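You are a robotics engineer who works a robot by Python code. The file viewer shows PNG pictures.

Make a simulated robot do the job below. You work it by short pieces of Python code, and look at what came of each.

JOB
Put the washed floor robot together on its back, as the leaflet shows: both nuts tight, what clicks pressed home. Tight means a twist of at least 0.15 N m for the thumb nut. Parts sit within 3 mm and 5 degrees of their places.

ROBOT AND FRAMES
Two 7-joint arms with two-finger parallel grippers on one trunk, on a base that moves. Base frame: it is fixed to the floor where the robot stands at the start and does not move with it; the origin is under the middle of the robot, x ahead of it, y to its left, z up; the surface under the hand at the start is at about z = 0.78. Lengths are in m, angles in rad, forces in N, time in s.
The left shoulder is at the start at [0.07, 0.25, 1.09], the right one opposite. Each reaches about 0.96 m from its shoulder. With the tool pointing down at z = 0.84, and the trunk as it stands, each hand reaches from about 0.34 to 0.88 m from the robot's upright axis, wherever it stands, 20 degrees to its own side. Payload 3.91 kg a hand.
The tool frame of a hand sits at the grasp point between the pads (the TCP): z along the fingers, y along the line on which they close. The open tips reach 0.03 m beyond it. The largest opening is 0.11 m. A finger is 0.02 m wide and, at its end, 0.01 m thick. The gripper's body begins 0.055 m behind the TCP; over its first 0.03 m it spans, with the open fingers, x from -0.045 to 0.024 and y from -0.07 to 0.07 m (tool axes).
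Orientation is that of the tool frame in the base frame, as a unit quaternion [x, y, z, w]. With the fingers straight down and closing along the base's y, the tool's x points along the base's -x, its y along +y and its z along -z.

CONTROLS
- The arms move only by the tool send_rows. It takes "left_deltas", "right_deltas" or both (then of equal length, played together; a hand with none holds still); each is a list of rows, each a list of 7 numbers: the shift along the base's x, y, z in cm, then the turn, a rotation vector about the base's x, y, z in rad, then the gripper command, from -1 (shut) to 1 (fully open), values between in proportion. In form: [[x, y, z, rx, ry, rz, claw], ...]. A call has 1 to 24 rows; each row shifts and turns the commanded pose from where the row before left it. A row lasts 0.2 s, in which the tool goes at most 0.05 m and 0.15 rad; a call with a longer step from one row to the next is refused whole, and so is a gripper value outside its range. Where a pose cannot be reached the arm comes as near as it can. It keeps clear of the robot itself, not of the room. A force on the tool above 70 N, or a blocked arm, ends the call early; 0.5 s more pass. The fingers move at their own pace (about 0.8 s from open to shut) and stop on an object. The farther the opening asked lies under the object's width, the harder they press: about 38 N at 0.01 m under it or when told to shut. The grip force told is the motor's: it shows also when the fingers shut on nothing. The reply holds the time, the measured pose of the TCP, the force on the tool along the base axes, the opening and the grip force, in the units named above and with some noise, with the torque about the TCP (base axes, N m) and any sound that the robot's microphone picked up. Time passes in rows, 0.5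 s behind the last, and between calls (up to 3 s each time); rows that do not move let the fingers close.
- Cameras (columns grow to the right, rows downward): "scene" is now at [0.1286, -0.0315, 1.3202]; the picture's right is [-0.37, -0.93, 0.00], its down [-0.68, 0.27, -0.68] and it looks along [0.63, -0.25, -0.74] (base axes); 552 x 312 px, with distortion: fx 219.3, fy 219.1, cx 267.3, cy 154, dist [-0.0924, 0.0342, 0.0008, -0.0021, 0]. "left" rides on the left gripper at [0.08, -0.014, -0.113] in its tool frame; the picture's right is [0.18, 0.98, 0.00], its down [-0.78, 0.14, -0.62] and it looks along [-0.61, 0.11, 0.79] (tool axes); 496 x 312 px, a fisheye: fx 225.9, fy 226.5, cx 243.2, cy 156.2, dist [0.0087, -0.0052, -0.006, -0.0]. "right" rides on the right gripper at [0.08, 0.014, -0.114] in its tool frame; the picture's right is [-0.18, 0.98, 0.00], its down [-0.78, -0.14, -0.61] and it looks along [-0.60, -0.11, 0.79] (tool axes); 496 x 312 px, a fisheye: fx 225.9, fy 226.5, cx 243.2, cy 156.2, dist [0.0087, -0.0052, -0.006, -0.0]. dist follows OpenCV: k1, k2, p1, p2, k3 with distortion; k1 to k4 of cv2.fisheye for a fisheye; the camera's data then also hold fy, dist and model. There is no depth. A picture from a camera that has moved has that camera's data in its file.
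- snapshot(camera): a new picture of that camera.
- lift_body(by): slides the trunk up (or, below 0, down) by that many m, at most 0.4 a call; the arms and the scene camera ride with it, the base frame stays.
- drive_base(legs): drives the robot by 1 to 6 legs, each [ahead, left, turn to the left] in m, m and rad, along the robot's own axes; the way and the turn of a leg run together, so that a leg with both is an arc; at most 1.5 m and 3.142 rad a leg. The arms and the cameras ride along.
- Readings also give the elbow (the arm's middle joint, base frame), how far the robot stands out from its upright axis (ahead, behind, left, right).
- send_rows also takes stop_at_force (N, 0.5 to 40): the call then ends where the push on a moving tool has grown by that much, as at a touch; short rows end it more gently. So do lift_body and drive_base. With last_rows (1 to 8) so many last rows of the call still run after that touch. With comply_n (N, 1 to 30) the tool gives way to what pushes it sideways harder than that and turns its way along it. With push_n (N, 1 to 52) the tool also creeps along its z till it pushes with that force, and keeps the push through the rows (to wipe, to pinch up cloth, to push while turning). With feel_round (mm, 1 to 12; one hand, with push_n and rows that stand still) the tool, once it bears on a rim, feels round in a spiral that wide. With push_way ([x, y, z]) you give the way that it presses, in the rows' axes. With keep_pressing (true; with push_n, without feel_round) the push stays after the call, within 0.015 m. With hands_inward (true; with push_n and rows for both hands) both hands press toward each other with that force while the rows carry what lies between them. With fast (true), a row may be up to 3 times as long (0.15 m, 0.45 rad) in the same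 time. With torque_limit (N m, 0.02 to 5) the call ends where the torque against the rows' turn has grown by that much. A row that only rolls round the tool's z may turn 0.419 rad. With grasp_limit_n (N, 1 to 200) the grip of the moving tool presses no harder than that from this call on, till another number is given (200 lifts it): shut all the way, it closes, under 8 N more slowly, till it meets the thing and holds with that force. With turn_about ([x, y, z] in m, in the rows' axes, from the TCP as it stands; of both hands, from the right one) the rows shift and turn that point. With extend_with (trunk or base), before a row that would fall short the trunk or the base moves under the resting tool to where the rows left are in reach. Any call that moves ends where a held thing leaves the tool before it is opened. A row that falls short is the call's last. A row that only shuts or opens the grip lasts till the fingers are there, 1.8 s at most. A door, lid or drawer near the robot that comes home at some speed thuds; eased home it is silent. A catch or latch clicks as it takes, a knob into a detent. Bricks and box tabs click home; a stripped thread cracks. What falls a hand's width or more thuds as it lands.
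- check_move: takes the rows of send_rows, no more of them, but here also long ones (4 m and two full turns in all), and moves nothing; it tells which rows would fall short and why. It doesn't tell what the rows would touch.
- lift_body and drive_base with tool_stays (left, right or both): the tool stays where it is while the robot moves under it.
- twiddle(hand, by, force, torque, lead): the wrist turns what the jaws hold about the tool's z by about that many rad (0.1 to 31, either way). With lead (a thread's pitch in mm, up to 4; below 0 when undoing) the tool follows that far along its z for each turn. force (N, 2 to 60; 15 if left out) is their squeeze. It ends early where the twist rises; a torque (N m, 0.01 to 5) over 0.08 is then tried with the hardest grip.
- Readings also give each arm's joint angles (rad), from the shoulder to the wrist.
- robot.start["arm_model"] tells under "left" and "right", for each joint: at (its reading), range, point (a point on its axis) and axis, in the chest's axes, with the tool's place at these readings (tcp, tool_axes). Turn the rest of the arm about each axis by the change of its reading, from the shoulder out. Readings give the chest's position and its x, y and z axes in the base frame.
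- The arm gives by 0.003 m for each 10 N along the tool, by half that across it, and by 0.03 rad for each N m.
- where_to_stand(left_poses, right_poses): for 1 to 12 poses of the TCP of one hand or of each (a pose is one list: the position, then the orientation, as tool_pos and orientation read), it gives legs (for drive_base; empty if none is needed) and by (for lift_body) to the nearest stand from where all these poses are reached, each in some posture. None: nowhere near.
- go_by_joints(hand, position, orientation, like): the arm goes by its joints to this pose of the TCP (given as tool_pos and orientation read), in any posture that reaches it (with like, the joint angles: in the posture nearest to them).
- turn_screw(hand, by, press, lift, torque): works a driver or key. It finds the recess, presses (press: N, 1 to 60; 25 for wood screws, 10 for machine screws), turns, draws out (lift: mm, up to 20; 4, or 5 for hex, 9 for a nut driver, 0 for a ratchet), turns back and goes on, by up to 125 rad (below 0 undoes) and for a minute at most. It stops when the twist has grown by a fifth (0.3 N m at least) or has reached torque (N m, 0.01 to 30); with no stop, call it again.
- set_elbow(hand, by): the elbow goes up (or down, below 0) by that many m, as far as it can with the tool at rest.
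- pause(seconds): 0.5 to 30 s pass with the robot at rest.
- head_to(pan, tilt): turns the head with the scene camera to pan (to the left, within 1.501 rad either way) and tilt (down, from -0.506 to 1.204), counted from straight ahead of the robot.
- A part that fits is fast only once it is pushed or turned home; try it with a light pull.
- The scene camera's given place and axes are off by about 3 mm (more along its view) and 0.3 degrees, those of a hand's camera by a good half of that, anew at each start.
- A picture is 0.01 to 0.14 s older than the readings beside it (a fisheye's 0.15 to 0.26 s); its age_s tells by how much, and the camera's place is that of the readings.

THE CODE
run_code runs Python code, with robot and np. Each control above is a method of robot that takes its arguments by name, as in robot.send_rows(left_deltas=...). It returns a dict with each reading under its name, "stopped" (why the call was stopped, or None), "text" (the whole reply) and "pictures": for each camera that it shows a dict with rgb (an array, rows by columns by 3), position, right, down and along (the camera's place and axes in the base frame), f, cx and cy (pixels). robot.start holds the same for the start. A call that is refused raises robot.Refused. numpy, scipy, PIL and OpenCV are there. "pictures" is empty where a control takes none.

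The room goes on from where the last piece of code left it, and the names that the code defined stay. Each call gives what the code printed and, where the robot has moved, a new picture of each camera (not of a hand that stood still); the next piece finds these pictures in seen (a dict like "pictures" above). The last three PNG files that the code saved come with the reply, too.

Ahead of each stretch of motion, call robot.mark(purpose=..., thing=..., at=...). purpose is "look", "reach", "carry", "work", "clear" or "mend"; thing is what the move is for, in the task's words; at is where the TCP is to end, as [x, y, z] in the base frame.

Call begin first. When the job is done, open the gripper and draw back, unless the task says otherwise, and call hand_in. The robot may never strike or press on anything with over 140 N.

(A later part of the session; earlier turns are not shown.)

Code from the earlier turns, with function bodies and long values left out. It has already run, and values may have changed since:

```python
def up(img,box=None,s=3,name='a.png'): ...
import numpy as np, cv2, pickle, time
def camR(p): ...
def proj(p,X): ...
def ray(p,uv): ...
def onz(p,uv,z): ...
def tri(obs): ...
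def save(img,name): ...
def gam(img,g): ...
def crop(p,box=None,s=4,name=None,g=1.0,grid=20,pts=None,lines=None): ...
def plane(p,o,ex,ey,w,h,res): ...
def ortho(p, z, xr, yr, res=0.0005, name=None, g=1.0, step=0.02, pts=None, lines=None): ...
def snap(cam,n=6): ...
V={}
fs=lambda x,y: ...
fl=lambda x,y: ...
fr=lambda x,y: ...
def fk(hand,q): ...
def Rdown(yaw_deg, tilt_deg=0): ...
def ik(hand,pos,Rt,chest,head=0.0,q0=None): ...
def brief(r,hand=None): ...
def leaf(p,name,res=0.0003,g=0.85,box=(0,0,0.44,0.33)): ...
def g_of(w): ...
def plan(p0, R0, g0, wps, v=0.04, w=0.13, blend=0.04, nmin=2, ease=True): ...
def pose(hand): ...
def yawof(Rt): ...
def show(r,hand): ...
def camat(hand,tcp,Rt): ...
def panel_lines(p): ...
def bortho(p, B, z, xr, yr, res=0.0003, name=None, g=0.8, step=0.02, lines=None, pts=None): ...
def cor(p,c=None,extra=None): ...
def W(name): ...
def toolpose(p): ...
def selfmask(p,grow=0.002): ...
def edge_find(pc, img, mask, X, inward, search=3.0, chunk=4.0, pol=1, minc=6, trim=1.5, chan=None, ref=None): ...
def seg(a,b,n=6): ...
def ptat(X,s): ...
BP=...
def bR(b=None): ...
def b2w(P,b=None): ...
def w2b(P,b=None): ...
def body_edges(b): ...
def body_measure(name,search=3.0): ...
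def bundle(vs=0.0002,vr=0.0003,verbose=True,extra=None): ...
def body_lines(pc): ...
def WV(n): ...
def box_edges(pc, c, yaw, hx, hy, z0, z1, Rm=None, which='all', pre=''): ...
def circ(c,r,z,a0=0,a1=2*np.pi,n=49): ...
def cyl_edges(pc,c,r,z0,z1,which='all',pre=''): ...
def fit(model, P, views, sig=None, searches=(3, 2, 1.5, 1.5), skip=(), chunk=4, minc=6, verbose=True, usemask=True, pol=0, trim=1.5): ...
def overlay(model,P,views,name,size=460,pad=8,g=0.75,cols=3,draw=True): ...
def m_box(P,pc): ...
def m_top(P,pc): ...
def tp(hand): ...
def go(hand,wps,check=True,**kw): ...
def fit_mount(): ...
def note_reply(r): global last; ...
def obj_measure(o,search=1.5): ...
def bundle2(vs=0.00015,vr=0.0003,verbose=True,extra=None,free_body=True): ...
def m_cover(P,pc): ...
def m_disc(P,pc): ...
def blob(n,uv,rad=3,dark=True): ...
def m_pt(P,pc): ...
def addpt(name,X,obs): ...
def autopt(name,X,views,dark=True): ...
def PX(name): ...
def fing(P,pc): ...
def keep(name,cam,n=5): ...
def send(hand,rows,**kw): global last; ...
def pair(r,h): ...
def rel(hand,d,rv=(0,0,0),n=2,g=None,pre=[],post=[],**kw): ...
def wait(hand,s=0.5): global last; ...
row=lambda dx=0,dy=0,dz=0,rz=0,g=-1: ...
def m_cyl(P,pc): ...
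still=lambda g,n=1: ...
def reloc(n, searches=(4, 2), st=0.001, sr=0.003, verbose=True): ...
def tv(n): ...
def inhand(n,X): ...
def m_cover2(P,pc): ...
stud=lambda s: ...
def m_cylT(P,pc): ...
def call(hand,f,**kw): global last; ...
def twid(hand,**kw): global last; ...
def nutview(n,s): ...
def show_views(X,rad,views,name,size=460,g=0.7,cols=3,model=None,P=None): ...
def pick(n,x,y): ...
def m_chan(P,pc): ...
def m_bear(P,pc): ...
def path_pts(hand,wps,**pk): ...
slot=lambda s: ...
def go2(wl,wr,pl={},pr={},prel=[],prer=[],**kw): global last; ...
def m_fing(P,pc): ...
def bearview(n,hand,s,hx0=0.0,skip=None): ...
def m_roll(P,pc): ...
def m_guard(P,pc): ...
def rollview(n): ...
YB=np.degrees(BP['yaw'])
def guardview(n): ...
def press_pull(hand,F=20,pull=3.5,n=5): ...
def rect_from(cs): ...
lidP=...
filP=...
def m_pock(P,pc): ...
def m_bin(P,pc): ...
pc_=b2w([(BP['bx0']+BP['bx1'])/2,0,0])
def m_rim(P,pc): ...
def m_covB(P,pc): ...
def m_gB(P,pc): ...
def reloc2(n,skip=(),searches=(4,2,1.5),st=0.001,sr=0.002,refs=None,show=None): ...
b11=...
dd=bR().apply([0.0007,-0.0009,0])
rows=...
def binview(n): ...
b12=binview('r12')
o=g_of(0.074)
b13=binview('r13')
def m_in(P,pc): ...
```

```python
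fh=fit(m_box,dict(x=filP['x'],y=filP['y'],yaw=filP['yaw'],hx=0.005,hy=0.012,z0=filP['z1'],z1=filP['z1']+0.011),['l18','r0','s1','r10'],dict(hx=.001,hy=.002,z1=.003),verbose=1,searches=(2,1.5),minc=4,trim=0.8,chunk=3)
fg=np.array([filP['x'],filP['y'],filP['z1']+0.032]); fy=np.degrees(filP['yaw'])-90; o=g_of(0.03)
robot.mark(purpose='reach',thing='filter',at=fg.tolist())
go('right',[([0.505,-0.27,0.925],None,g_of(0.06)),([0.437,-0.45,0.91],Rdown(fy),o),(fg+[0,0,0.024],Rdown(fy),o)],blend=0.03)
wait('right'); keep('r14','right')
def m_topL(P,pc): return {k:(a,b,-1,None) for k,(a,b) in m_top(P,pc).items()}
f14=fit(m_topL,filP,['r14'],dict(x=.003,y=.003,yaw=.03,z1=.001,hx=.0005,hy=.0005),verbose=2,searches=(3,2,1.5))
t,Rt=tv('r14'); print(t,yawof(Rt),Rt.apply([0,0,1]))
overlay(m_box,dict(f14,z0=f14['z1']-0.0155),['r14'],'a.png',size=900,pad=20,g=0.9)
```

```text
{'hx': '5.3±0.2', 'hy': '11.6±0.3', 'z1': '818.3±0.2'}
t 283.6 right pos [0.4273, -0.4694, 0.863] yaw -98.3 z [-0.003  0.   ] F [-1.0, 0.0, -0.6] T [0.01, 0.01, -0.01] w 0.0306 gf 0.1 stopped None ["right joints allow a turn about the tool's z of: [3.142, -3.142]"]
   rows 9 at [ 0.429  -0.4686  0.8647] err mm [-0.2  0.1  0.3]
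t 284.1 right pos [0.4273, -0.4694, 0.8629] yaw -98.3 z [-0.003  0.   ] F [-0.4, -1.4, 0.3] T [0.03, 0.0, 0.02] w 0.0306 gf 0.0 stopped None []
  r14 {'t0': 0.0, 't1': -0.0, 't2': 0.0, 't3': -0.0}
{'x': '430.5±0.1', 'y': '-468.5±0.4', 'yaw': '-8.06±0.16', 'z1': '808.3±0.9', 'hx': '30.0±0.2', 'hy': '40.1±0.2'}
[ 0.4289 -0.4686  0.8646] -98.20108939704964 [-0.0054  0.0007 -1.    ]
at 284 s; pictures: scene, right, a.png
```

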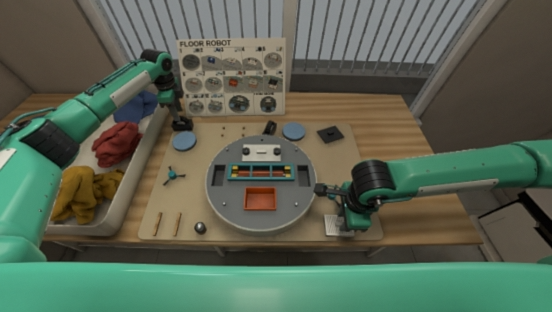

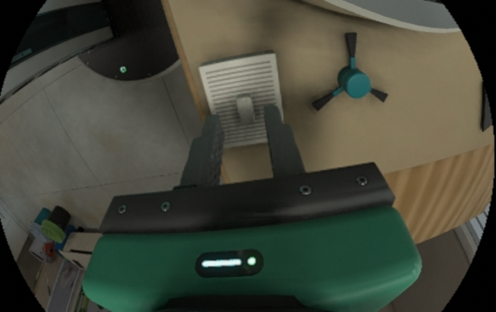

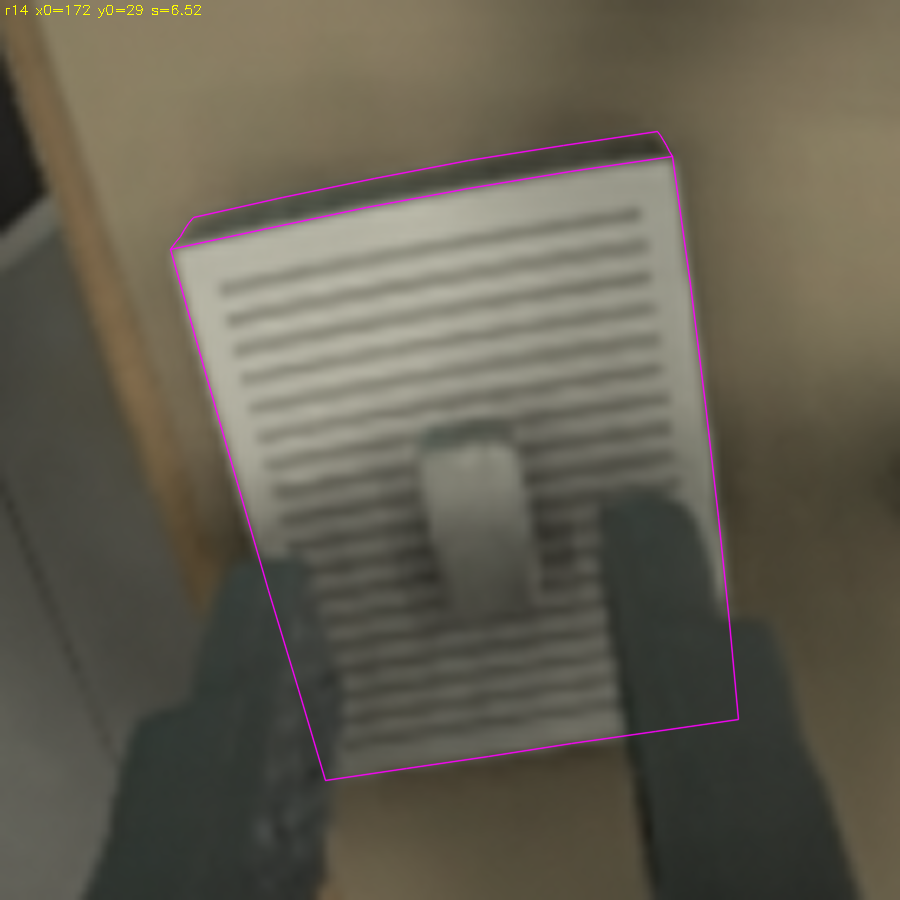

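```python
d=np.array([f14['x']-0.0002,f14['y'],f14['z1']+0.032])-t; o=g_of(0.02)
rel('right',d,rv=(0,-0.004,0.002),n=3,g=o,post=still(o)+still(-1))
t=tp('right')[0]; bc=b2w([-0.0777,0.0004,0.0095]); hov=bc+[0,0,0.0475+0.005]
wps=[(t+[0,0,0.065],None,-1),([0.445,-0.43,0.94],None,-1),(hov+[-0.006,-0.016,0.022],Rdown(YB-90),-1),(hov,Rdown(YB-90),-1)]
print(path_pts('right',wps,blend=0.025,v=0.035))
robot.mark(purpose='carry',thing='filter',at=(bc+[0,0,0.011]).tolist())
go('right',wps,blend=0.025,v=0.035)
wait('right')
def filview(n,hz=0.032):
    keep(n,'right'); reloc2(n,skip=['bay','roll','bin','whR']); t,Rt=tv(n); X=t+Rt.apply([0,0,hz])
    a=fit(m_topL,dict(f14,x=X[0],y=X[1],z1=X[2],yaw=np.radians(yawof(Rt)+90)),[n],dict(x=.002,y=.002,yaw=.02,z1=.002),verbose=2,searches=(3,2,1.5))
    X=np.array([a['x'],a['y'],a['z1']]); print('tcp body',np.round(w2b(t)*1e3,1),Rt.apply([0,0,1]),'filter',np.round(w2b(X)*1e3,1),'inhand',np.round(inhand(n,X)*1e3,1),'dyaw',YB-np.degrees(a['yaw']))
    pc=WV(n); crop(V[n],(150,20,350,200),5,'a.png',g=0.7,lines=[proj(pc,e[0]) for e in list(m_topL(a,pc).values())+list(m_bin(b13,pc).values())]); return a
f15=filview('r15')
```

```text
t 285.5 right pos [0.4286, -0.4695, 0.8392] yaw -98.3 z [0.004 0.001] F [0.9, 0.6, 0.8] T [0.01, -0.02, 0.03] w 0.0109 gf 37.7 stopped None ["right joints allow a turn about the tool's z of: [3.142, -3.316]"]
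[[ 0.4305 -0.4675  0.8537]
 [ 0.4307 -0.4672  0.8855]
 [ 0.4355 -0.4547  0.9156]
 [ 0.445  -0.4297  0.9352]
 [ 0.4566 -0.3989  0.9397]
 [ 0.4682 -0.3675  0.9395]
 [ 0.4799 -0.3362  0.9392]
 [ 0.4915 -0.3048  0.939 ]
 [ 0.5031 -0.2737  0.9363]
 [ 0.51   -0.2552  0.9246]
 [ 0.5122 -0.2495  0.9166]]
t 288.8 right pos [0.5119, -0.2496, 0.9162] yaw -96.1 z [-0.003  0.   ] F [0.7, 0.4, 0.2] T [-0.01, -0.01, 0.0] w 0.0109 gf 38.8 stopped None ["right joints allow a turn about the tool's z of: [2.793, -3.142]"]
   rows 11 at [ 0.5129 -0.2487  0.9162] err mm [ 0.7  0.8 -0.4]
t 289.3 right pos [0.5119, -0.2496, 0.9162] yaw -96.1 z [-0.003  0.   ] F [0.3, -0.4, 0.1] T [0.0, -0.02, 0.02] w 0.0109 gf 38.0 stopped None []
r15 206 mad 0.11 shift [-1.67 -1.26  0.41] turn [ 0.12 -0.9  -0.61] {'cas': (4, 0.06), 'cov': (47, 0.06), 'gat': (16, 0.11), 'gbt': (31, 0.12), 'gct': (24, 0.09), 'got': (50, 0.33), 'rim': (34, 0.07)}
  r15 {'t1': 0.0, 't2': -0.0, 't3': 0.0}
{'x': '511.3±0.1', 'y': '-251.1±0.1', 'yaw': '-5.75±0.14', 'z1': '886.3±0.2'}
tcp body [-78.5  -0.2  62. ] [-0.0029 -0.0004 -1.    ] filter [-78.4  -1.3  31.7] inhand [-1.1  0.2 30.3] dyaw -0.2508676389712434
at 289 s; pictures: scene, right, a.png
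```

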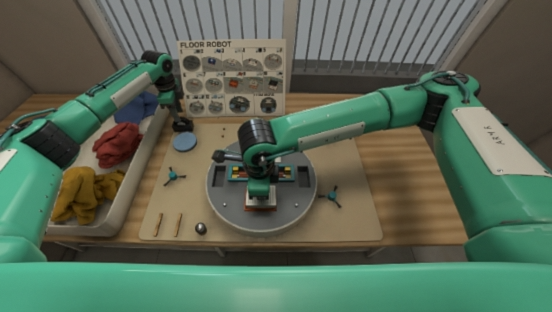

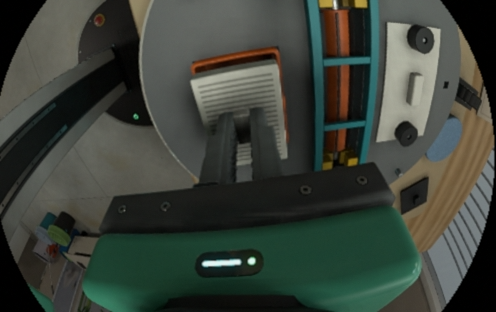

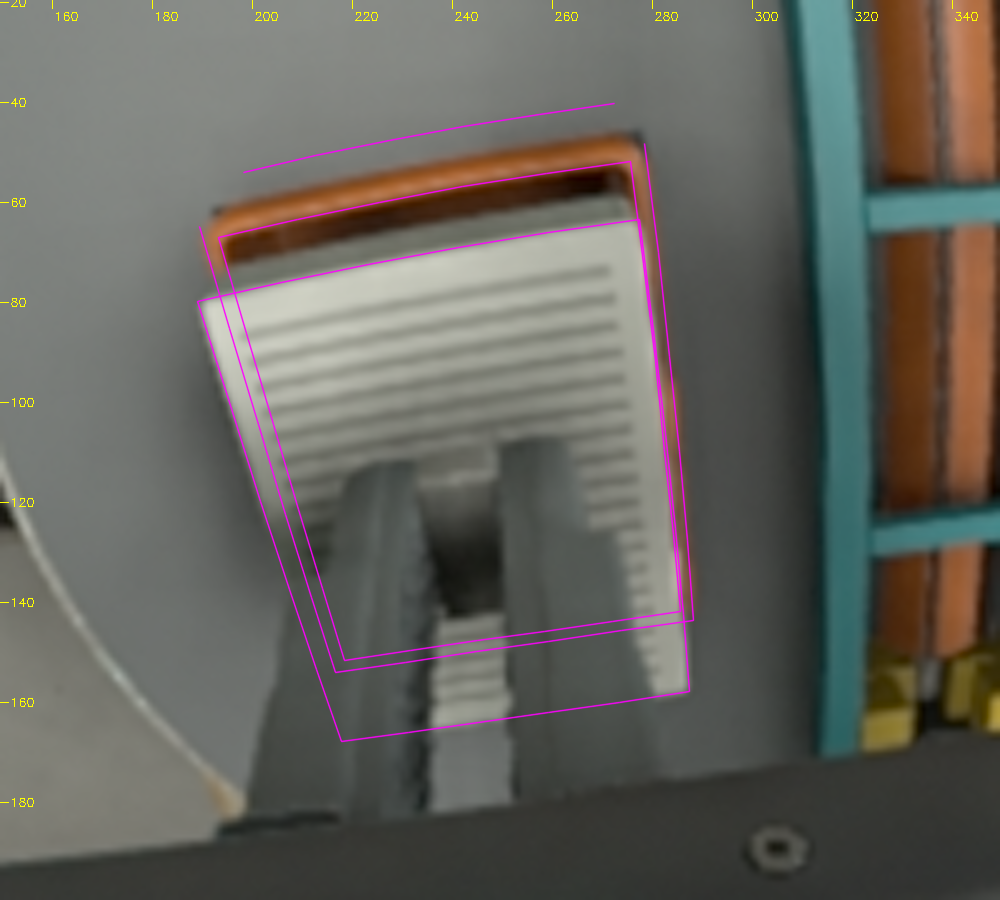

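```python
dd=bR().apply([0.0005,0.0017,0])
rows=[[dd[0]*100,dd[1]*100,-0.15,0,-0.002,-0.004,-1],row(dz=-0.002)]+[row(dz=-0.002)]*3+[row(dz=-0.0045)]*6+[row(dz=-0.003)]*4
r=send('right',rows,stop_at_force=5)
z=w2b(tp('right')[0]); print(z)
if z[2]<0.024:
    robot.mark(purpose='work',thing='filter',at=(bc+[0,0,0.010]).tolist())
    r=send('right',[row()]*5,push_n=18)
f16=filview('r16',0.0305)
```

```text
t 292.9 right pos [0.5127, -0.2498, 0.875] yaw -96.1 z [-0.003  0.   ] F [0.3, 1.2, 0.6] T [0.02, -0.01, 0.0] w 0.0109 gf 37.8 stopped stopped in row 15 (right hand): the force on the tool changed by as much as was asked; the commanded pose now lies on the row's line, as far along as the tool got ["right joints allow a turn about the tool's z of: [3.142, -3.142]", "stopped in row 15 (right hand): the force on the tool changed by as much as was asked; the commanded pose now lies on the row's line, as far along as the tool got"]
[-0.0767  0.0018  0.0206]
t 294.0 right pos [0.5128, -0.2496, 0.8748] yaw -96.1 z [-0.001  0.001] F [-1.0, -2.0, 17.9] T [-0.01, 0.0, -0.01] w 0.0109 gf 37.9 stopped None ["right joints allow a turn about the tool's z of: [3.142, -3.142]"]
r16 193 mad 0.12 shift [-0.41 -0.8  -0.4 ] turn [-2.45  0.41 -0.77] {'cas': (3, 0.05), 'cov': (33, 0.03), 'gat': (6, 0.1), 'gbt': (36, 0.17), 'gct': (31, 0.12), 'got': (51, 0.32), 'rim': (33, 0.08)}
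  r16 {'t1': -0.0, 't3': -0.0}
{'x': '511.8±0.3', 'y': '-248.5±2.0', 'yaw': '-5.65±0.41', 'z1': '842.6±0.4'}
tcp body [-78.1   1.4  19.5] [-0.0016  0.0005 -1.    ] filter [-78.2   1.4 -12.1] inhand [-0.   0.  31.5] dyaw -0.3582167865941255
at 294 s; pictures: scene, right, a.png
```

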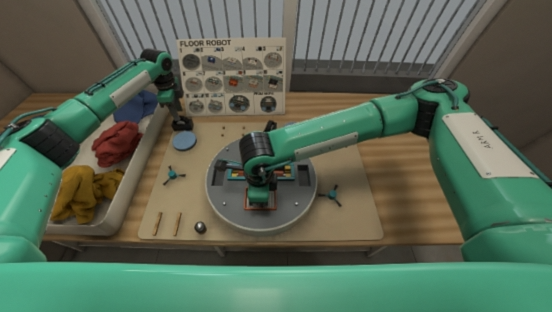

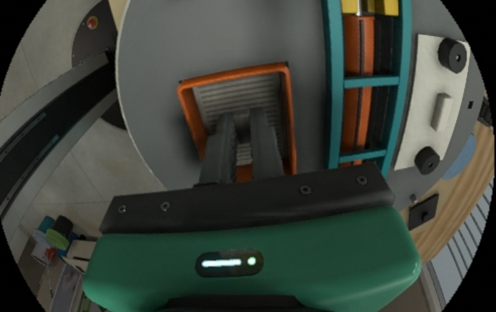

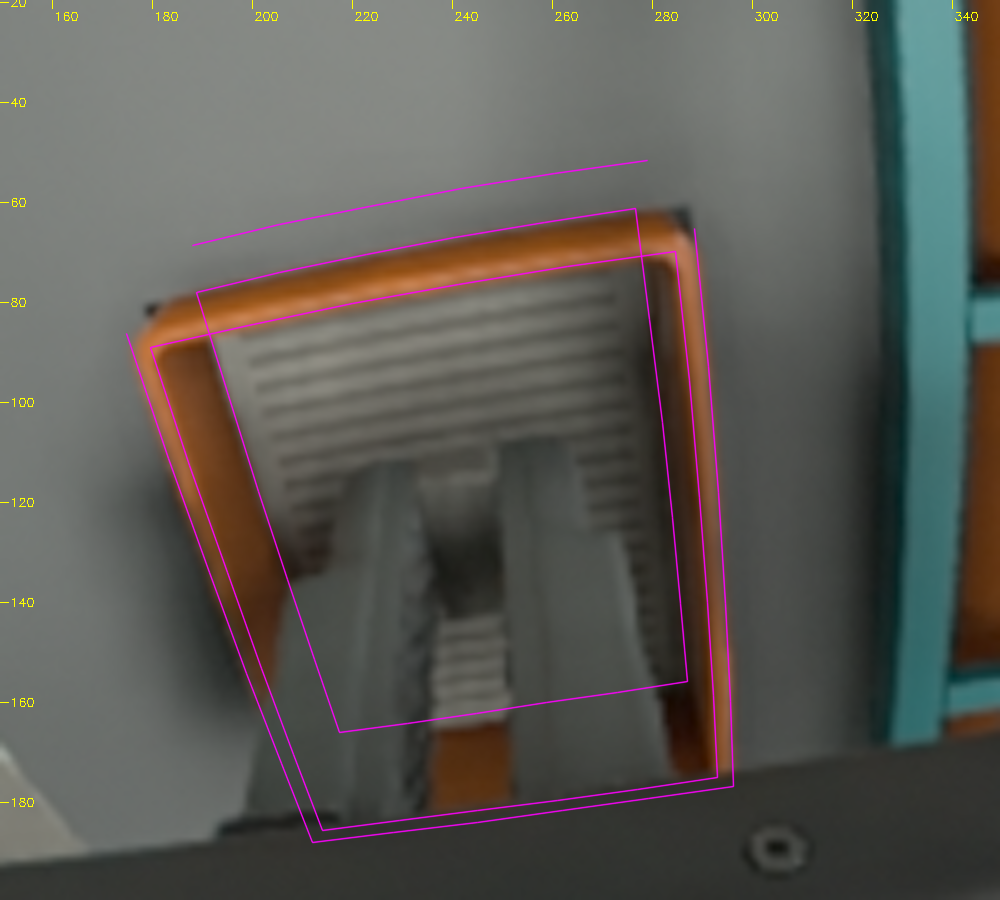

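```python
robot.mark(purpose='clear',thing='filter',at=(bc+[0,0,0.05]).tolist())
o=g_of(0.02)
send('right',[row(dz=0.004),row(dz=0.004),row(g=o),row(dz=0.008,g=o),row(dz=0.02,g=o)])
lg=np.array([lidP['x'],lidP['y'],lidP['z1']+0.032]); ly=np.degrees(lidP['yaw'])-90; o=g_of(0.03); t=tp('right')[0]
robot.mark(purpose='reach',thing='dust bin lid',at=lg.tolist())
wps=[(t+[0.005,-0.005,0.025],None,o),([0.68,-0.43,0.925],None,o),([0.775,-0.535,0.895],Rdown(ly),o),(lg+[0,0,0.024],Rdown(ly),o)]
print(path_pts('right',wps,blend=0.025))
go('right',wps,blend=0.025)
wait('right'); keep('r17','right')
def m_topD(P,pc): return {k:(a,b,1,None) for k,(a,b) in m_top(P,pc).items()}
l17_=fit(m_topD,dict(lidP,hx=0.0338,hy=0.0438),['r17'],dict(x=.003,y=.003,yaw=.03,z1=.001,hx=.0005,hy=.0005),verbose=2,searches=(3,2,1.5))
t,Rt=tv('r17'); print(t,yawof(Rt),Rt.apply([0,0,1]))
overlay(m_topD,l17_,['r17'],'a.png',size=900,pad=20,g=0.5)
```

```text
t 295.6 right pos [0.5129, -0.249, 0.9037] yaw -96.3 z [-0.003  0.   ] F [0.3, 0.6, -0.8] T [-0.04, 0.02, 0.04] w 0.0197 gf 0.2 stopped None ["right joints allow a turn about the tool's z of: [2.967, -3.142]"]
[[ 0.5188 -0.2546  0.9202]
 [ 0.5426 -0.2804  0.9286]
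 [ 0.569  -0.3091  0.9279]
 [ 0.5953 -0.3378  0.9272]
 [ 0.6217 -0.3665  0.9265]
 [ 0.6481 -0.3952  0.9258]
 [ 0.6744 -0.4239  0.9246]
 [ 0.7003 -0.4524  0.9186]
 [ 0.7259 -0.4807  0.9105]
 [ 0.7515 -0.509   0.9024]
 [ 0.7728 -0.5325  0.8895]
 [ 0.7809 -0.5413  0.8653]
 [ 0.7832 -0.5437  0.8541]]
t 298.7 right pos [0.7814, -0.5425, 0.8523] yaw -74.1 z [ 0.    -0.003] F [0.2, -0.1, 0.0] T [-0.01, 0.0, -0.02] w 0.03 gf 0.0 stopped None ["right joints allow a turn about the tool's z of: [4.189, -1.571]"]
   rows 13 at [ 0.7822 -0.542   0.8525] err mm [-0.9  1.6 -1.6]
t 299.2 right pos [0.7815, -0.5422, 0.8521] yaw -74.1 z [ 0.    -0.003] F [-0.4, -0.9, 0.1] T [0.04, 0.01, 0.0] w 0.03 gf 0.1 stopped None []
  r17 {'t0': -0.0, 't1': -0.0, 't2': 0.0, 't3': -0.0}
{'x': '784.2±0.1', 'y': '-543.3±0.4', 'yaw': '16.11±0.13', 'z1': '799.1±0.8', 'hx': '34.2±0.2', 'hy': '44.5±0.2'}
[ 0.7823 -0.5418  0.8523] -74.0419481131937 [-0.0013 -0.0029 -1.    ]
at 299 s; pictures: scene, right, a.png
```

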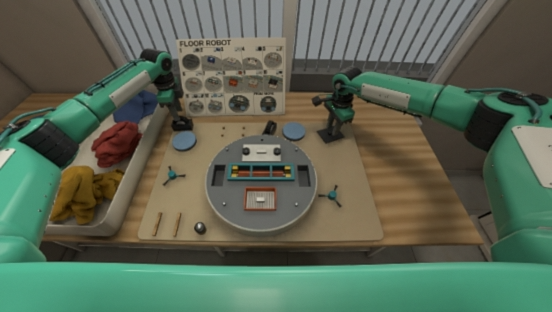

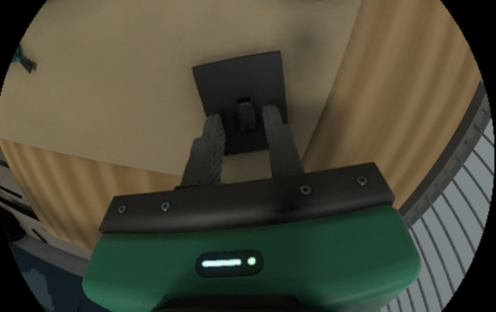

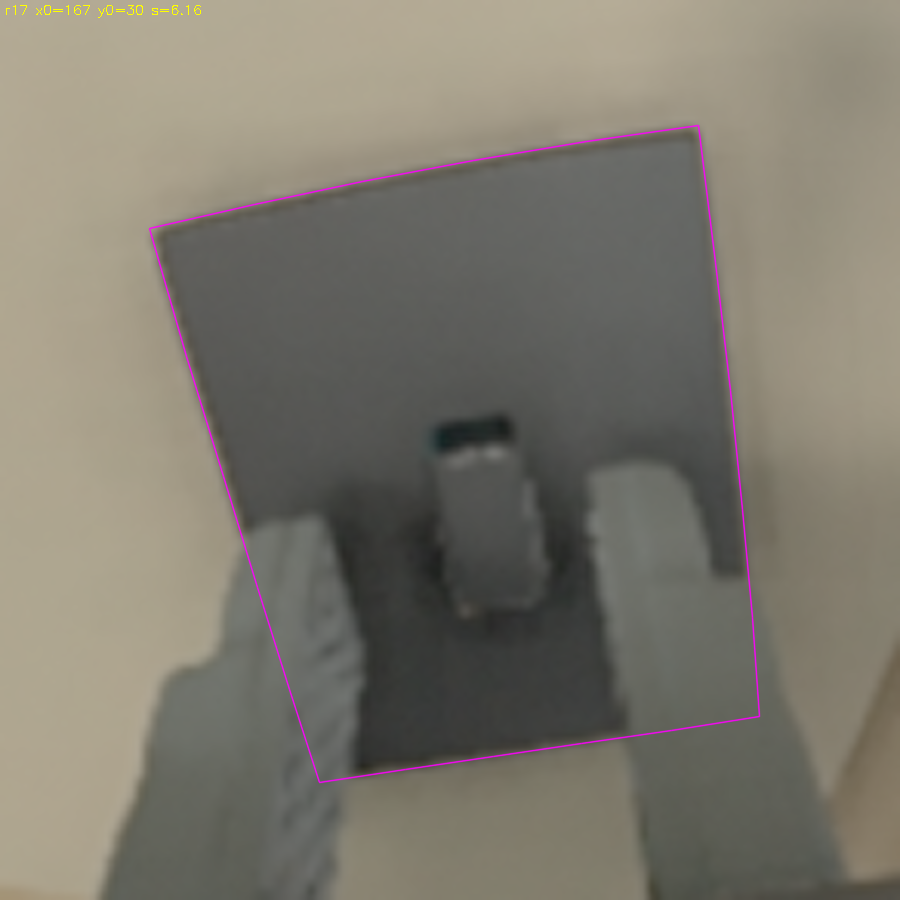

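```python
d=np.array([l17_['x'],l17_['y']-0.0002,0.8315])-t; o=g_of(0.02)
rel('right',d,rv=(0.002,-0.001,0.002),n=3,g=o,post=still(o)+still(-1))
t=tp('right')[0]; hov=bc+[0,0,0.0385+0.005]
wps=[(t+[0,0,0.05],None,-1),([0.73,-0.485,0.925],Rdown(-79),-1),(hov+[0.014,-0.015,0.022],Rdown(YB-90),-1),(hov,Rdown(YB-90),-1)]
print(path_pts('right',wps,blend=0.025,v=0.038))
robot.mark(purpose='carry',thing='dust bin lid',at=(bc+[0,0,0.035]).tolist())
go('right',wps,blend=0.025,v=0.038)
wait('right')
def lidview(n,hz=0.032):
    keep(n,'right'); reloc2(n,skip=['bay','roll','bin','whR']); t,Rt=tv(n); X=t+Rt.apply([0,0,hz])
    a=fit(m_topD,dict(l17_,x=X[0],y=X[1],z1=X[2],yaw=np.radians(yawof(Rt)+90)),[n],dict(x=.002,y=.002,yaw=.02,z1=.002),verbose=2,searches=(3,2,1.5))
    X=np.array([a['x'],a['y'],a['z1']]); print('tcp body',np.round(w2b(t)*1e3,1),Rt.apply([0,0,1]),'lid',np.round(w2b(X)*1e3,1),'inhand',np.round(inhand(n,X)*1e3,1),'dyaw',YB-np.degrees(a['yaw']))
    pc=WV(n); crop(V[n],(150,20,350,200),5,'a.png',g=0.7,lines=[proj(pc,e[0]) for e in list(m_topD(a,pc).values())+list(m_bin(b13,pc).values())]); return a
l18_=lidview('r18'); keep('s12','scene',4); crop(V['s12'],(220,160,300,230),12,'b.png',g=0.7);
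```

```text
t 301.2 right pos [0.7828, -0.5443, 0.8319] yaw -74.1 z [-0.001  0.006] F [-0.2, 0.6, 0.8] T [-0.01, 0.0, 0.0] w 0.0109 gf 37.4 stopped None ["right joints allow a turn about the tool's z of: [4.189, -1.571]"]
[[ 0.7836 -0.5417  0.8496]
 [ 0.7781 -0.5359  0.8831]
 [ 0.7571 -0.5137  0.9037]
 [ 0.7342 -0.4894  0.92  ]
 [ 0.7093 -0.4626  0.9255]
 [ 0.6841 -0.4353  0.926 ]
 [ 0.6589 -0.408   0.9266]
 [ 0.6336 -0.3808  0.9272]
 [ 0.6084 -0.3535  0.9278]
 [ 0.5832 -0.3262  0.9283]
 [ 0.558  -0.2989  0.9289]
 [ 0.5328 -0.2717  0.9275]
 [ 0.5173 -0.255   0.9158]
 [ 0.5122 -0.2495  0.9076]]
t 305.0 right pos [0.5115, -0.252, 0.9061] yaw -96.2 z [-0.003 -0.003] F [-0.5, 0.0, 0.6] T [0.01, -0.01, -0.01] w 0.0109 gf 38.7 stopped None ["right joints allow a turn about the tool's z of: [2.967, -3.142]"]
   rows 14 at [ 0.5129 -0.2507  0.9068] err mm [ 0.7 -1.2 -0.8]
t 305.5 right pos [0.5115, -0.2521, 0.9061] yaw -96.2 z [-0.003 -0.003] F [0.2, 0.1, 0.4] T [-0.01, -0.02, 0.01] w 0.0109 gf 37.5 stopped None []
r18 205 mad 0.11 shift [-0.8  -0.43 -0.  ] turn [-0.35  1.24  0.6 ] {'cas': (4, 0.08), 'cov': (47, 0.06), 'gat': (14, 0.11), 'gbt': (31, 0.12), 'gct': (24, 0.11), 'got': (51, 0.32), 'rim': (34, 0.09)}
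  r18 {'t1': -0.0, 't2': -0.0, 't3': 0.0}
{'x': '511.8±0.1', 'y': '-250.0±0.1', 'yaw': '-6.14±0.13', 'z1': '874.4±0.2'}
tcp body [-77.7  -1.4  52.2] [-0.0048 -0.0035 -1.    ] lid [-78.   -0.2  19.7] inhand [ 1.3 -0.2 32.5] dyaw 0.1311700592760623
at 306 s; pictures: scene, right, a.png, b.png
```

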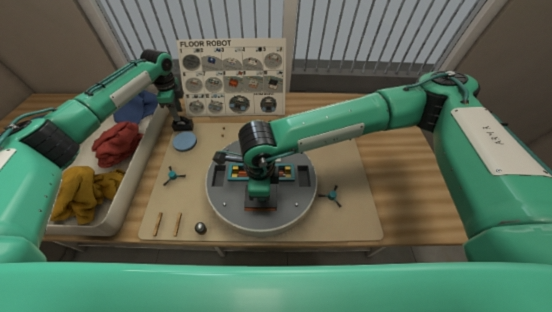

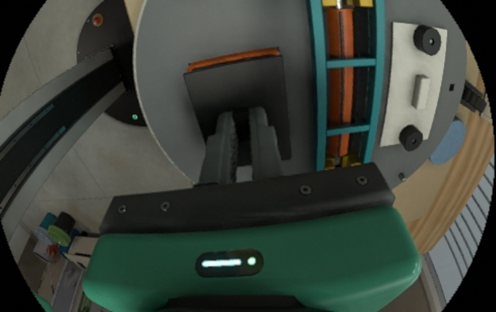

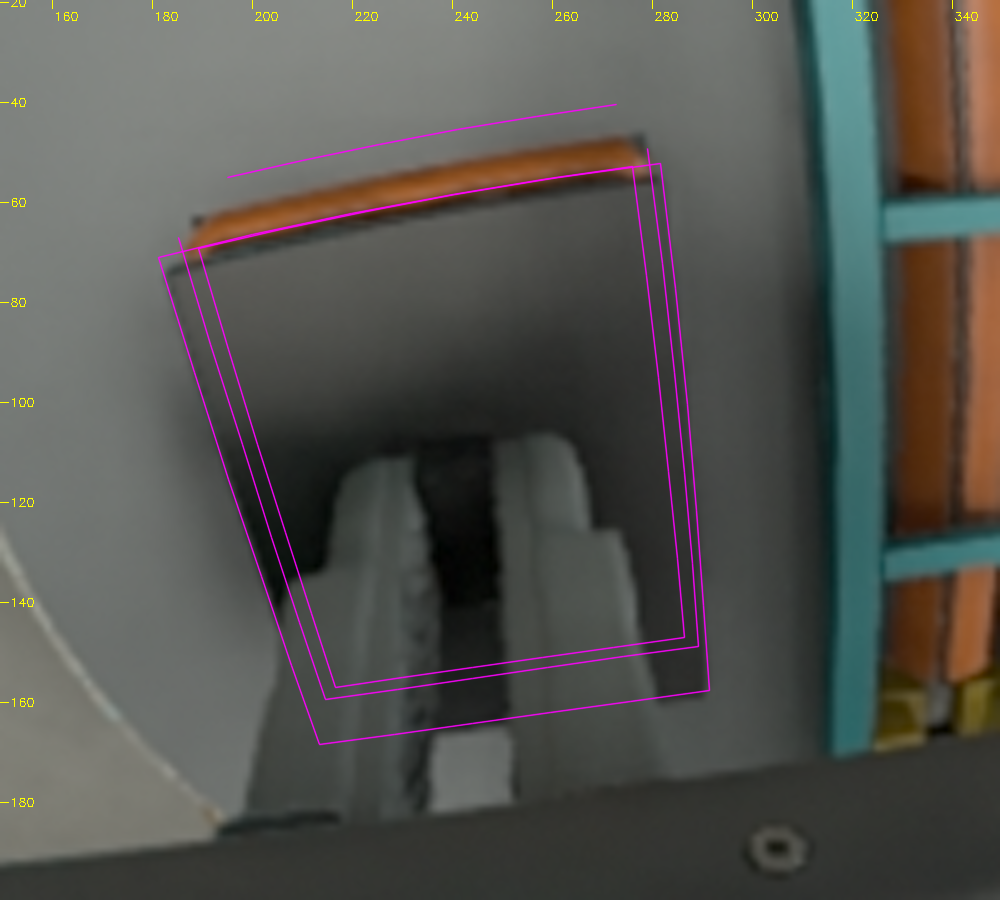

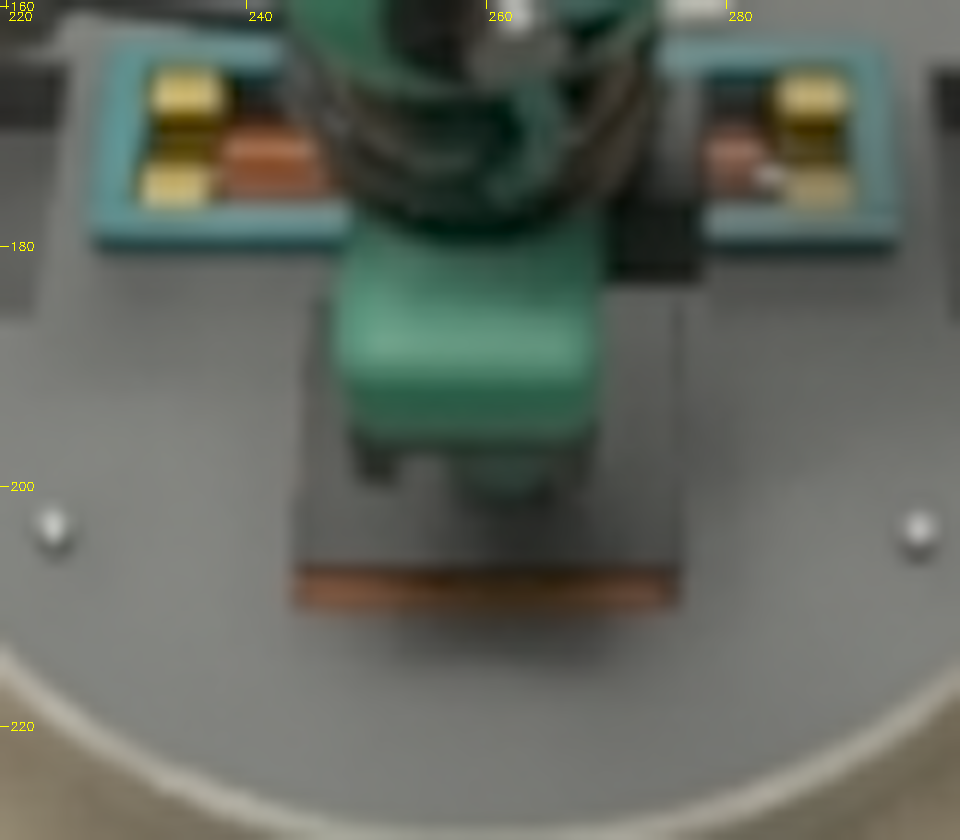

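```python
def m_lid(P,pc):
    E=m_topD(P,pc); X,iw,_,_=E['t0']
    E['t0']=(seg(X[0]+(X[-1]-X[0])*0.36,X[0]+(X[-1]-X[0])*0.56),iw,1,None)
    X,iw,_,_=E['t2']; E['t2']=(X,iw,-1,(0,0.3,0.7))
    for k in ['t1','t3']:
        X,iw,_,_=E[k]; E[k]=(X if k=='t1' else seg(X[0],X[0]+(X[-1]-X[0])*0.3),iw,1,None)
    return E
a=fit(m_lid,dict(l18_,y=l18_['y']-0.0014),['r18'],dict(x=.001,y=.002,yaw=.01,z1=.001,hy=0.0007),verbose=2,searches=(1.5,1.5),usemask=False,minc=3)
X=np.array([a['x'],a['y'],a['z1']]); print(np.round(w2b(X)*1e3,1),np.round(inhand('r18',X)*1e3,1),YB-np.degrees(a['yaw']))
overlay(m_topD,a,['r18'],'a.png',size=900,pad=10,g=0.6); l18_=a
```

```text
r18 {'t0': 0.0, 't1': 0.0, 't2': 0.0, 't3': 0.0}
{'x': '511.4±0.1', 'y': '-251.8±0.2', 'yaw': '-6.46±0.12', 'z1': '874.7±0.2', 'hy': '44.1±0.1'}
[-78.2  -2.   20.1] [-0.5 -0.3 32.2] 0.45403766450109284
at 306 s; pictures: a.png
```

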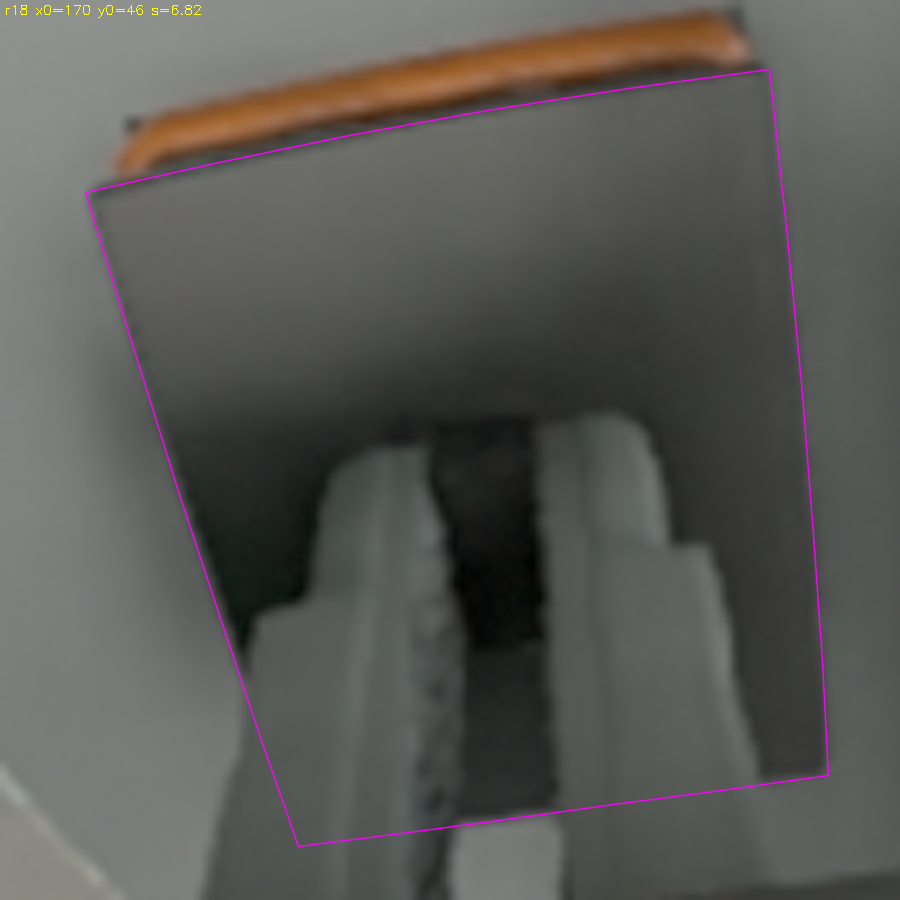

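```python
dd=bR().apply([0.0002,0.0022,0])
rows=[[dd[0]*100,dd[1]*100,-0.05,0.006,-0.004,0.005,-1],row(dz=-0.001)]+[row(dz=-0.002)]*5
r=send('right',rows,stop_at_force=5)
z=w2b(tp('right')[0]); print(z)
keep('r19','right'); reloc2('r19',skip=['bay','roll','bin','whR']); t,Rt=tv('r19'); X=t+Rt.apply([-0.0005,-0.0003,0.0322]); print(np.round(w2b(X)*1e3,1))
crop(V['r19'],(150,20,350,200),5,'a.png',g=0.7);
```

```text
t 307.6 right pos [0.5125, -0.25, 0.9011] yaw -95.6 z [0.002 0.004] F [1.0, -0.7, -0.4] T [0.03, 0.03, 0.01] w 0.0109 gf 37.9 stopped stopped in row 7 (right hand): the force on the tool changed by as much as was asked; the commanded pose now lies on the row's line, as far along as the tool got ["right joints allow a turn about the tool's z of: [2.967, -3.142]", "stopped in row 7 (right hand): the force on the tool changed by as much as was asked; the commanded pose now lies on the row's line, as far along as the tool got"]
[-0.0762  0.0007  0.046 ]
r19 209 mad 0.12 shift [-1.29 -0.38 -0.42] turn [-0.8   1.22 -0.09] {'cas': (4, 0.02), 'cov': (47, 0.06), 'gat': (12, 0.11), 'gbt': (33, 0.14), 'gct': (27, 0.1), 'got': (53, 0.36), 'rim': (33, 0.08)}
[-77.8  -0.3  13.5]
at 308 s; pictures: scene, right, a.png
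```

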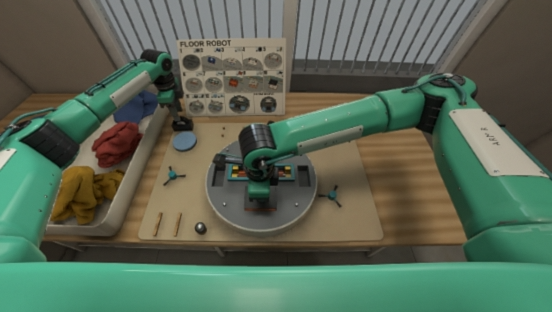

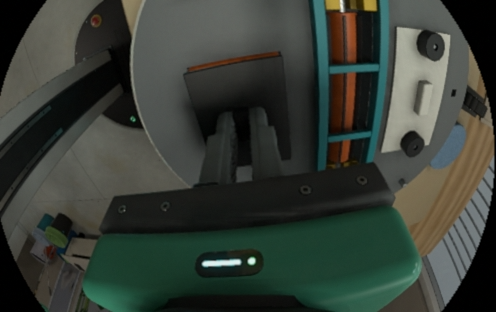

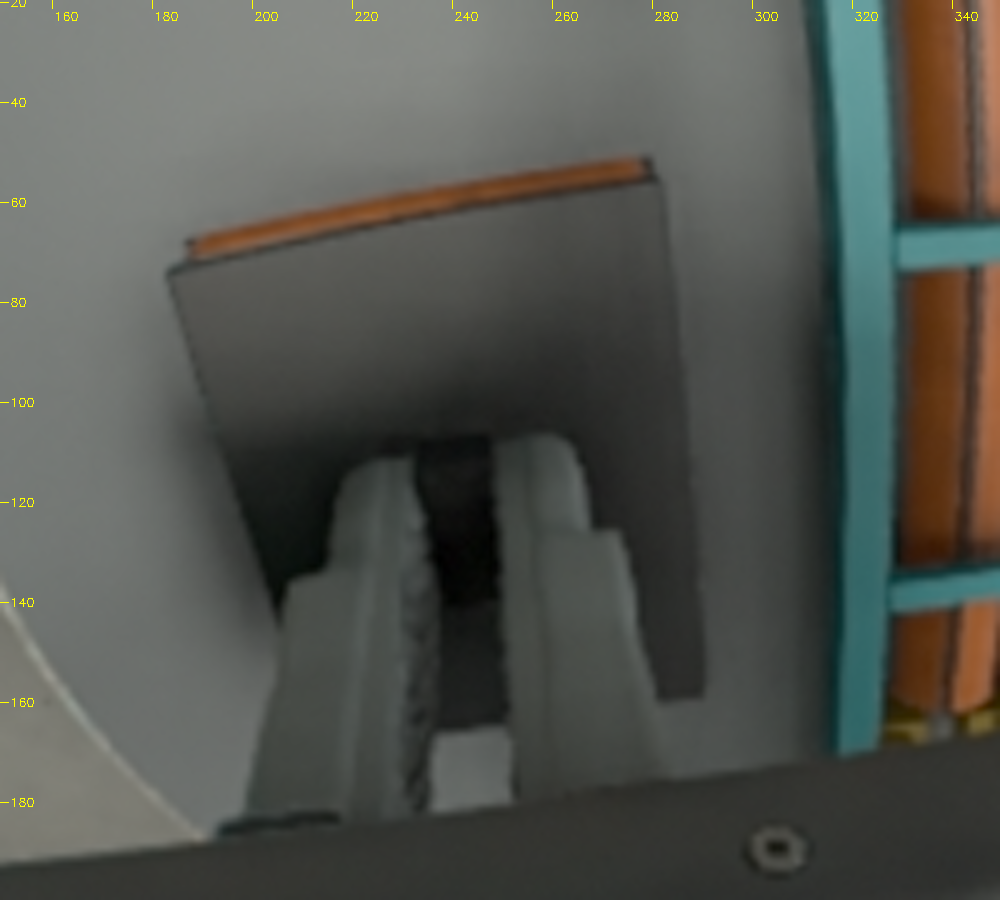

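```python
robot.mark(purpose='work',thing='dust bin lid',at=(bc+[0,0,0.035]).tolist())
r=send('right',[row(0,0.0003)]+[row()]*5,push_n=20)
keep('r20','right'); reloc2('r20',skip=['bay','roll','bin','whR']); t,Rt=tv('r20'); X=t+Rt.apply([-0.0005,-0.0003,0.0322]); print(np.round(w2b(X)*1e3,1))
crop(V['r20'],(150,20,350,200),5,'a.png',g=0.7);
keep('s13','scene',4); crop(V['s13'],(220,160,300,230),12,'b.png',g=0.7);
```

```text
t 308.9 right pos [0.5116, -0.2509, 0.8991] yaw -95.6 z [0.002 0.004] F [-1.3, -1.4, 19.9] T [-0.05, 0.09, -0.01] w 0.0109 gf 37.6 stopped None ["right joints allow a turn about the tool's z of: [2.967, -3.142]", 'heard: snap']
r20 209 mad 0.13 shift [-2.27 -0.76 -0.71] turn [-0.34  0.93 -0.11] {'cas': (4, 0.04), 'cov': (46, 0.05), 'gat': (12, 0.1), 'gbt': (34, 0.21), 'gct': (27, 0.14), 'got': (53, 0.32), 'rim': (33, 0.07)}
[-78.2  -0.2  12.2]
at 309 s; pictures: scene, a.png, b.png
```

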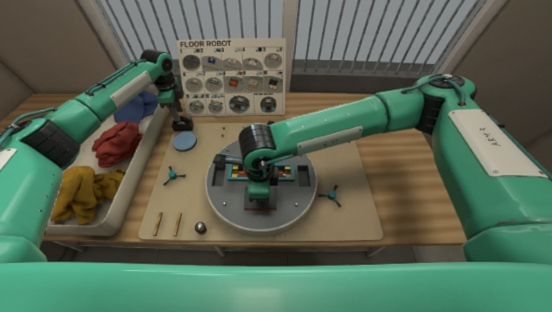

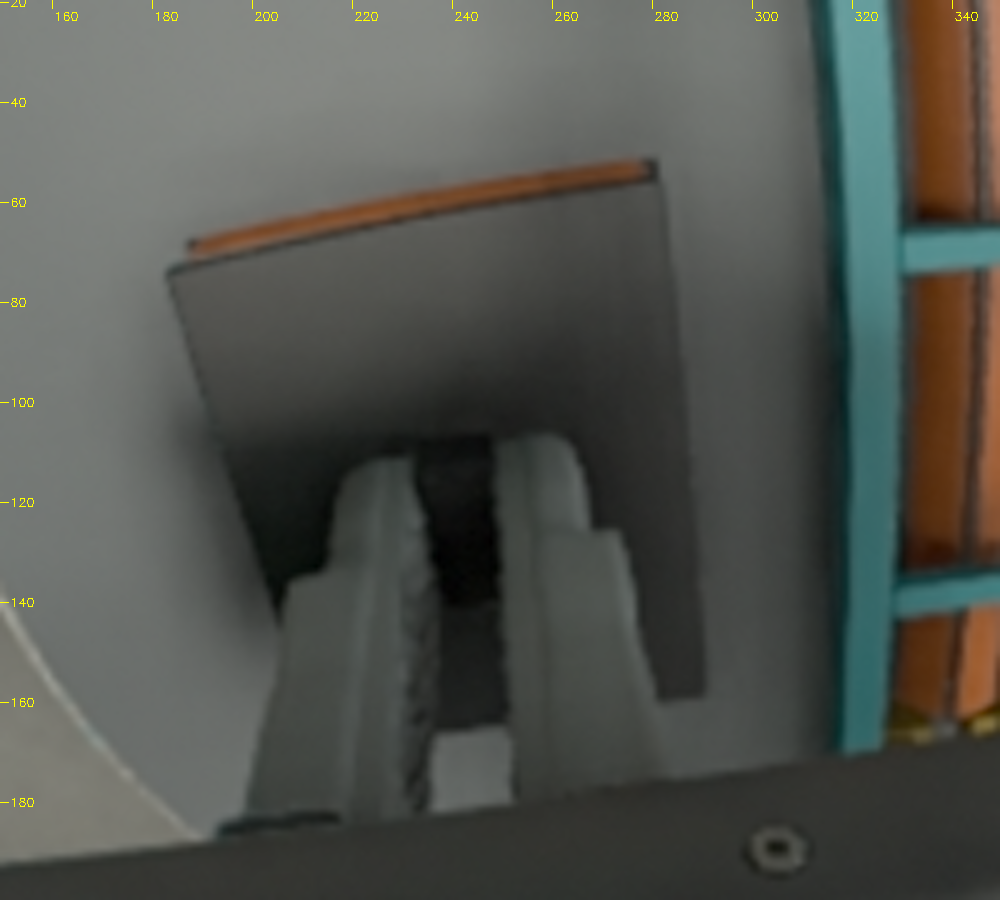

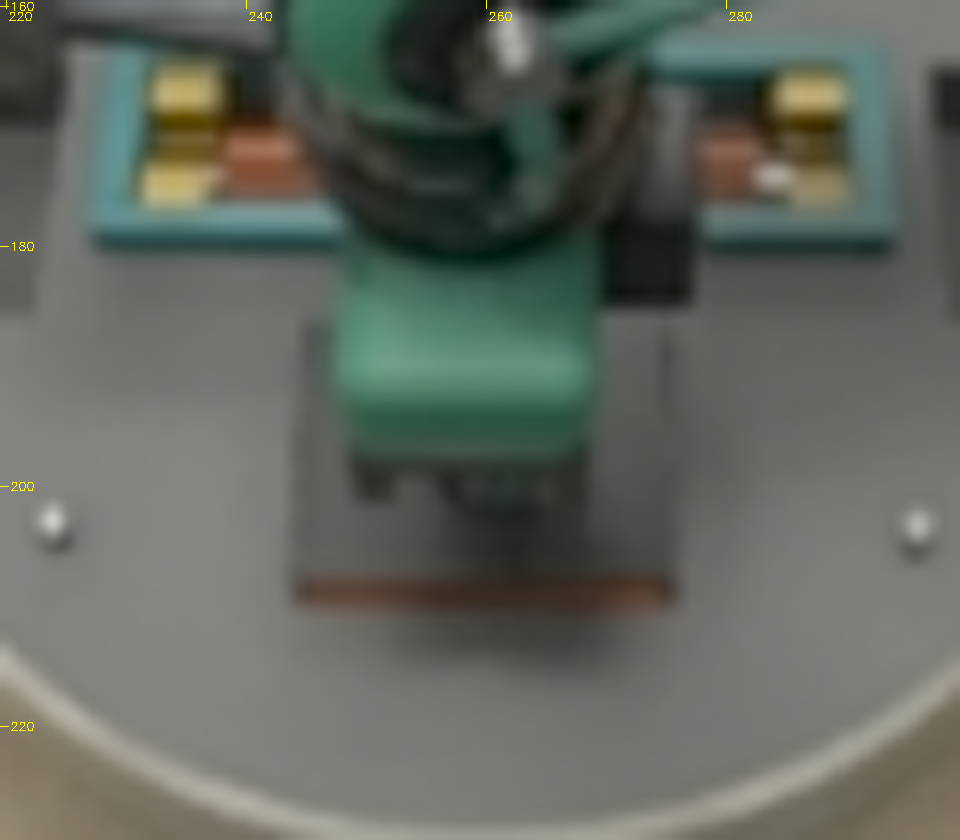

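```python
z0=tp('right')[0][2]
r=send('right',[row(dz=0.005),row(dz=0.004),row(dz=0.0012)]+still(-1,3)); print(r.get('right_mean force'),(tp('right')[0][2]-z0)*1e3)
keep('r21','right'); reloc2('r21',skip=['bay','roll','bin','whR']); t,Rt=tv('r21'); X=t+Rt.apply([-0.0005,-0.0003,0.0322]); print(np.round(w2b(X)*1e3,1))
crop(V['r21'],(150,20,350,200),5,'a.png',g=0.7);
```

```text
t 310.2 right pos [0.5124, -0.2495, 0.9011] yaw -95.6 z [0.003 0.003] F [0.2, -0.8, -1.5] T [-0.06, -0.02, -0.02] w 0.0109 gf 37.6 stopped None ["right joints allow a turn about the tool's z of: [2.967, -3.142]"]
[-0.26, -0.63, -1.5] 1.5250076640354049
r21 207 mad 0.11 shift [-0.79  0.48 -0.06] turn [-0.65 -0.41  0.59] {'cas': (4, 0.04), 'cov': (47, 0.05), 'gat': (12, 0.11), 'gbt': (31, 0.17), 'gct': (27, 0.11), 'got': (52, 0.31), 'rim': (34, 0.07)}
[-78.4  -0.1  14.4]
at 310 s; pictures: scene, a.png
```

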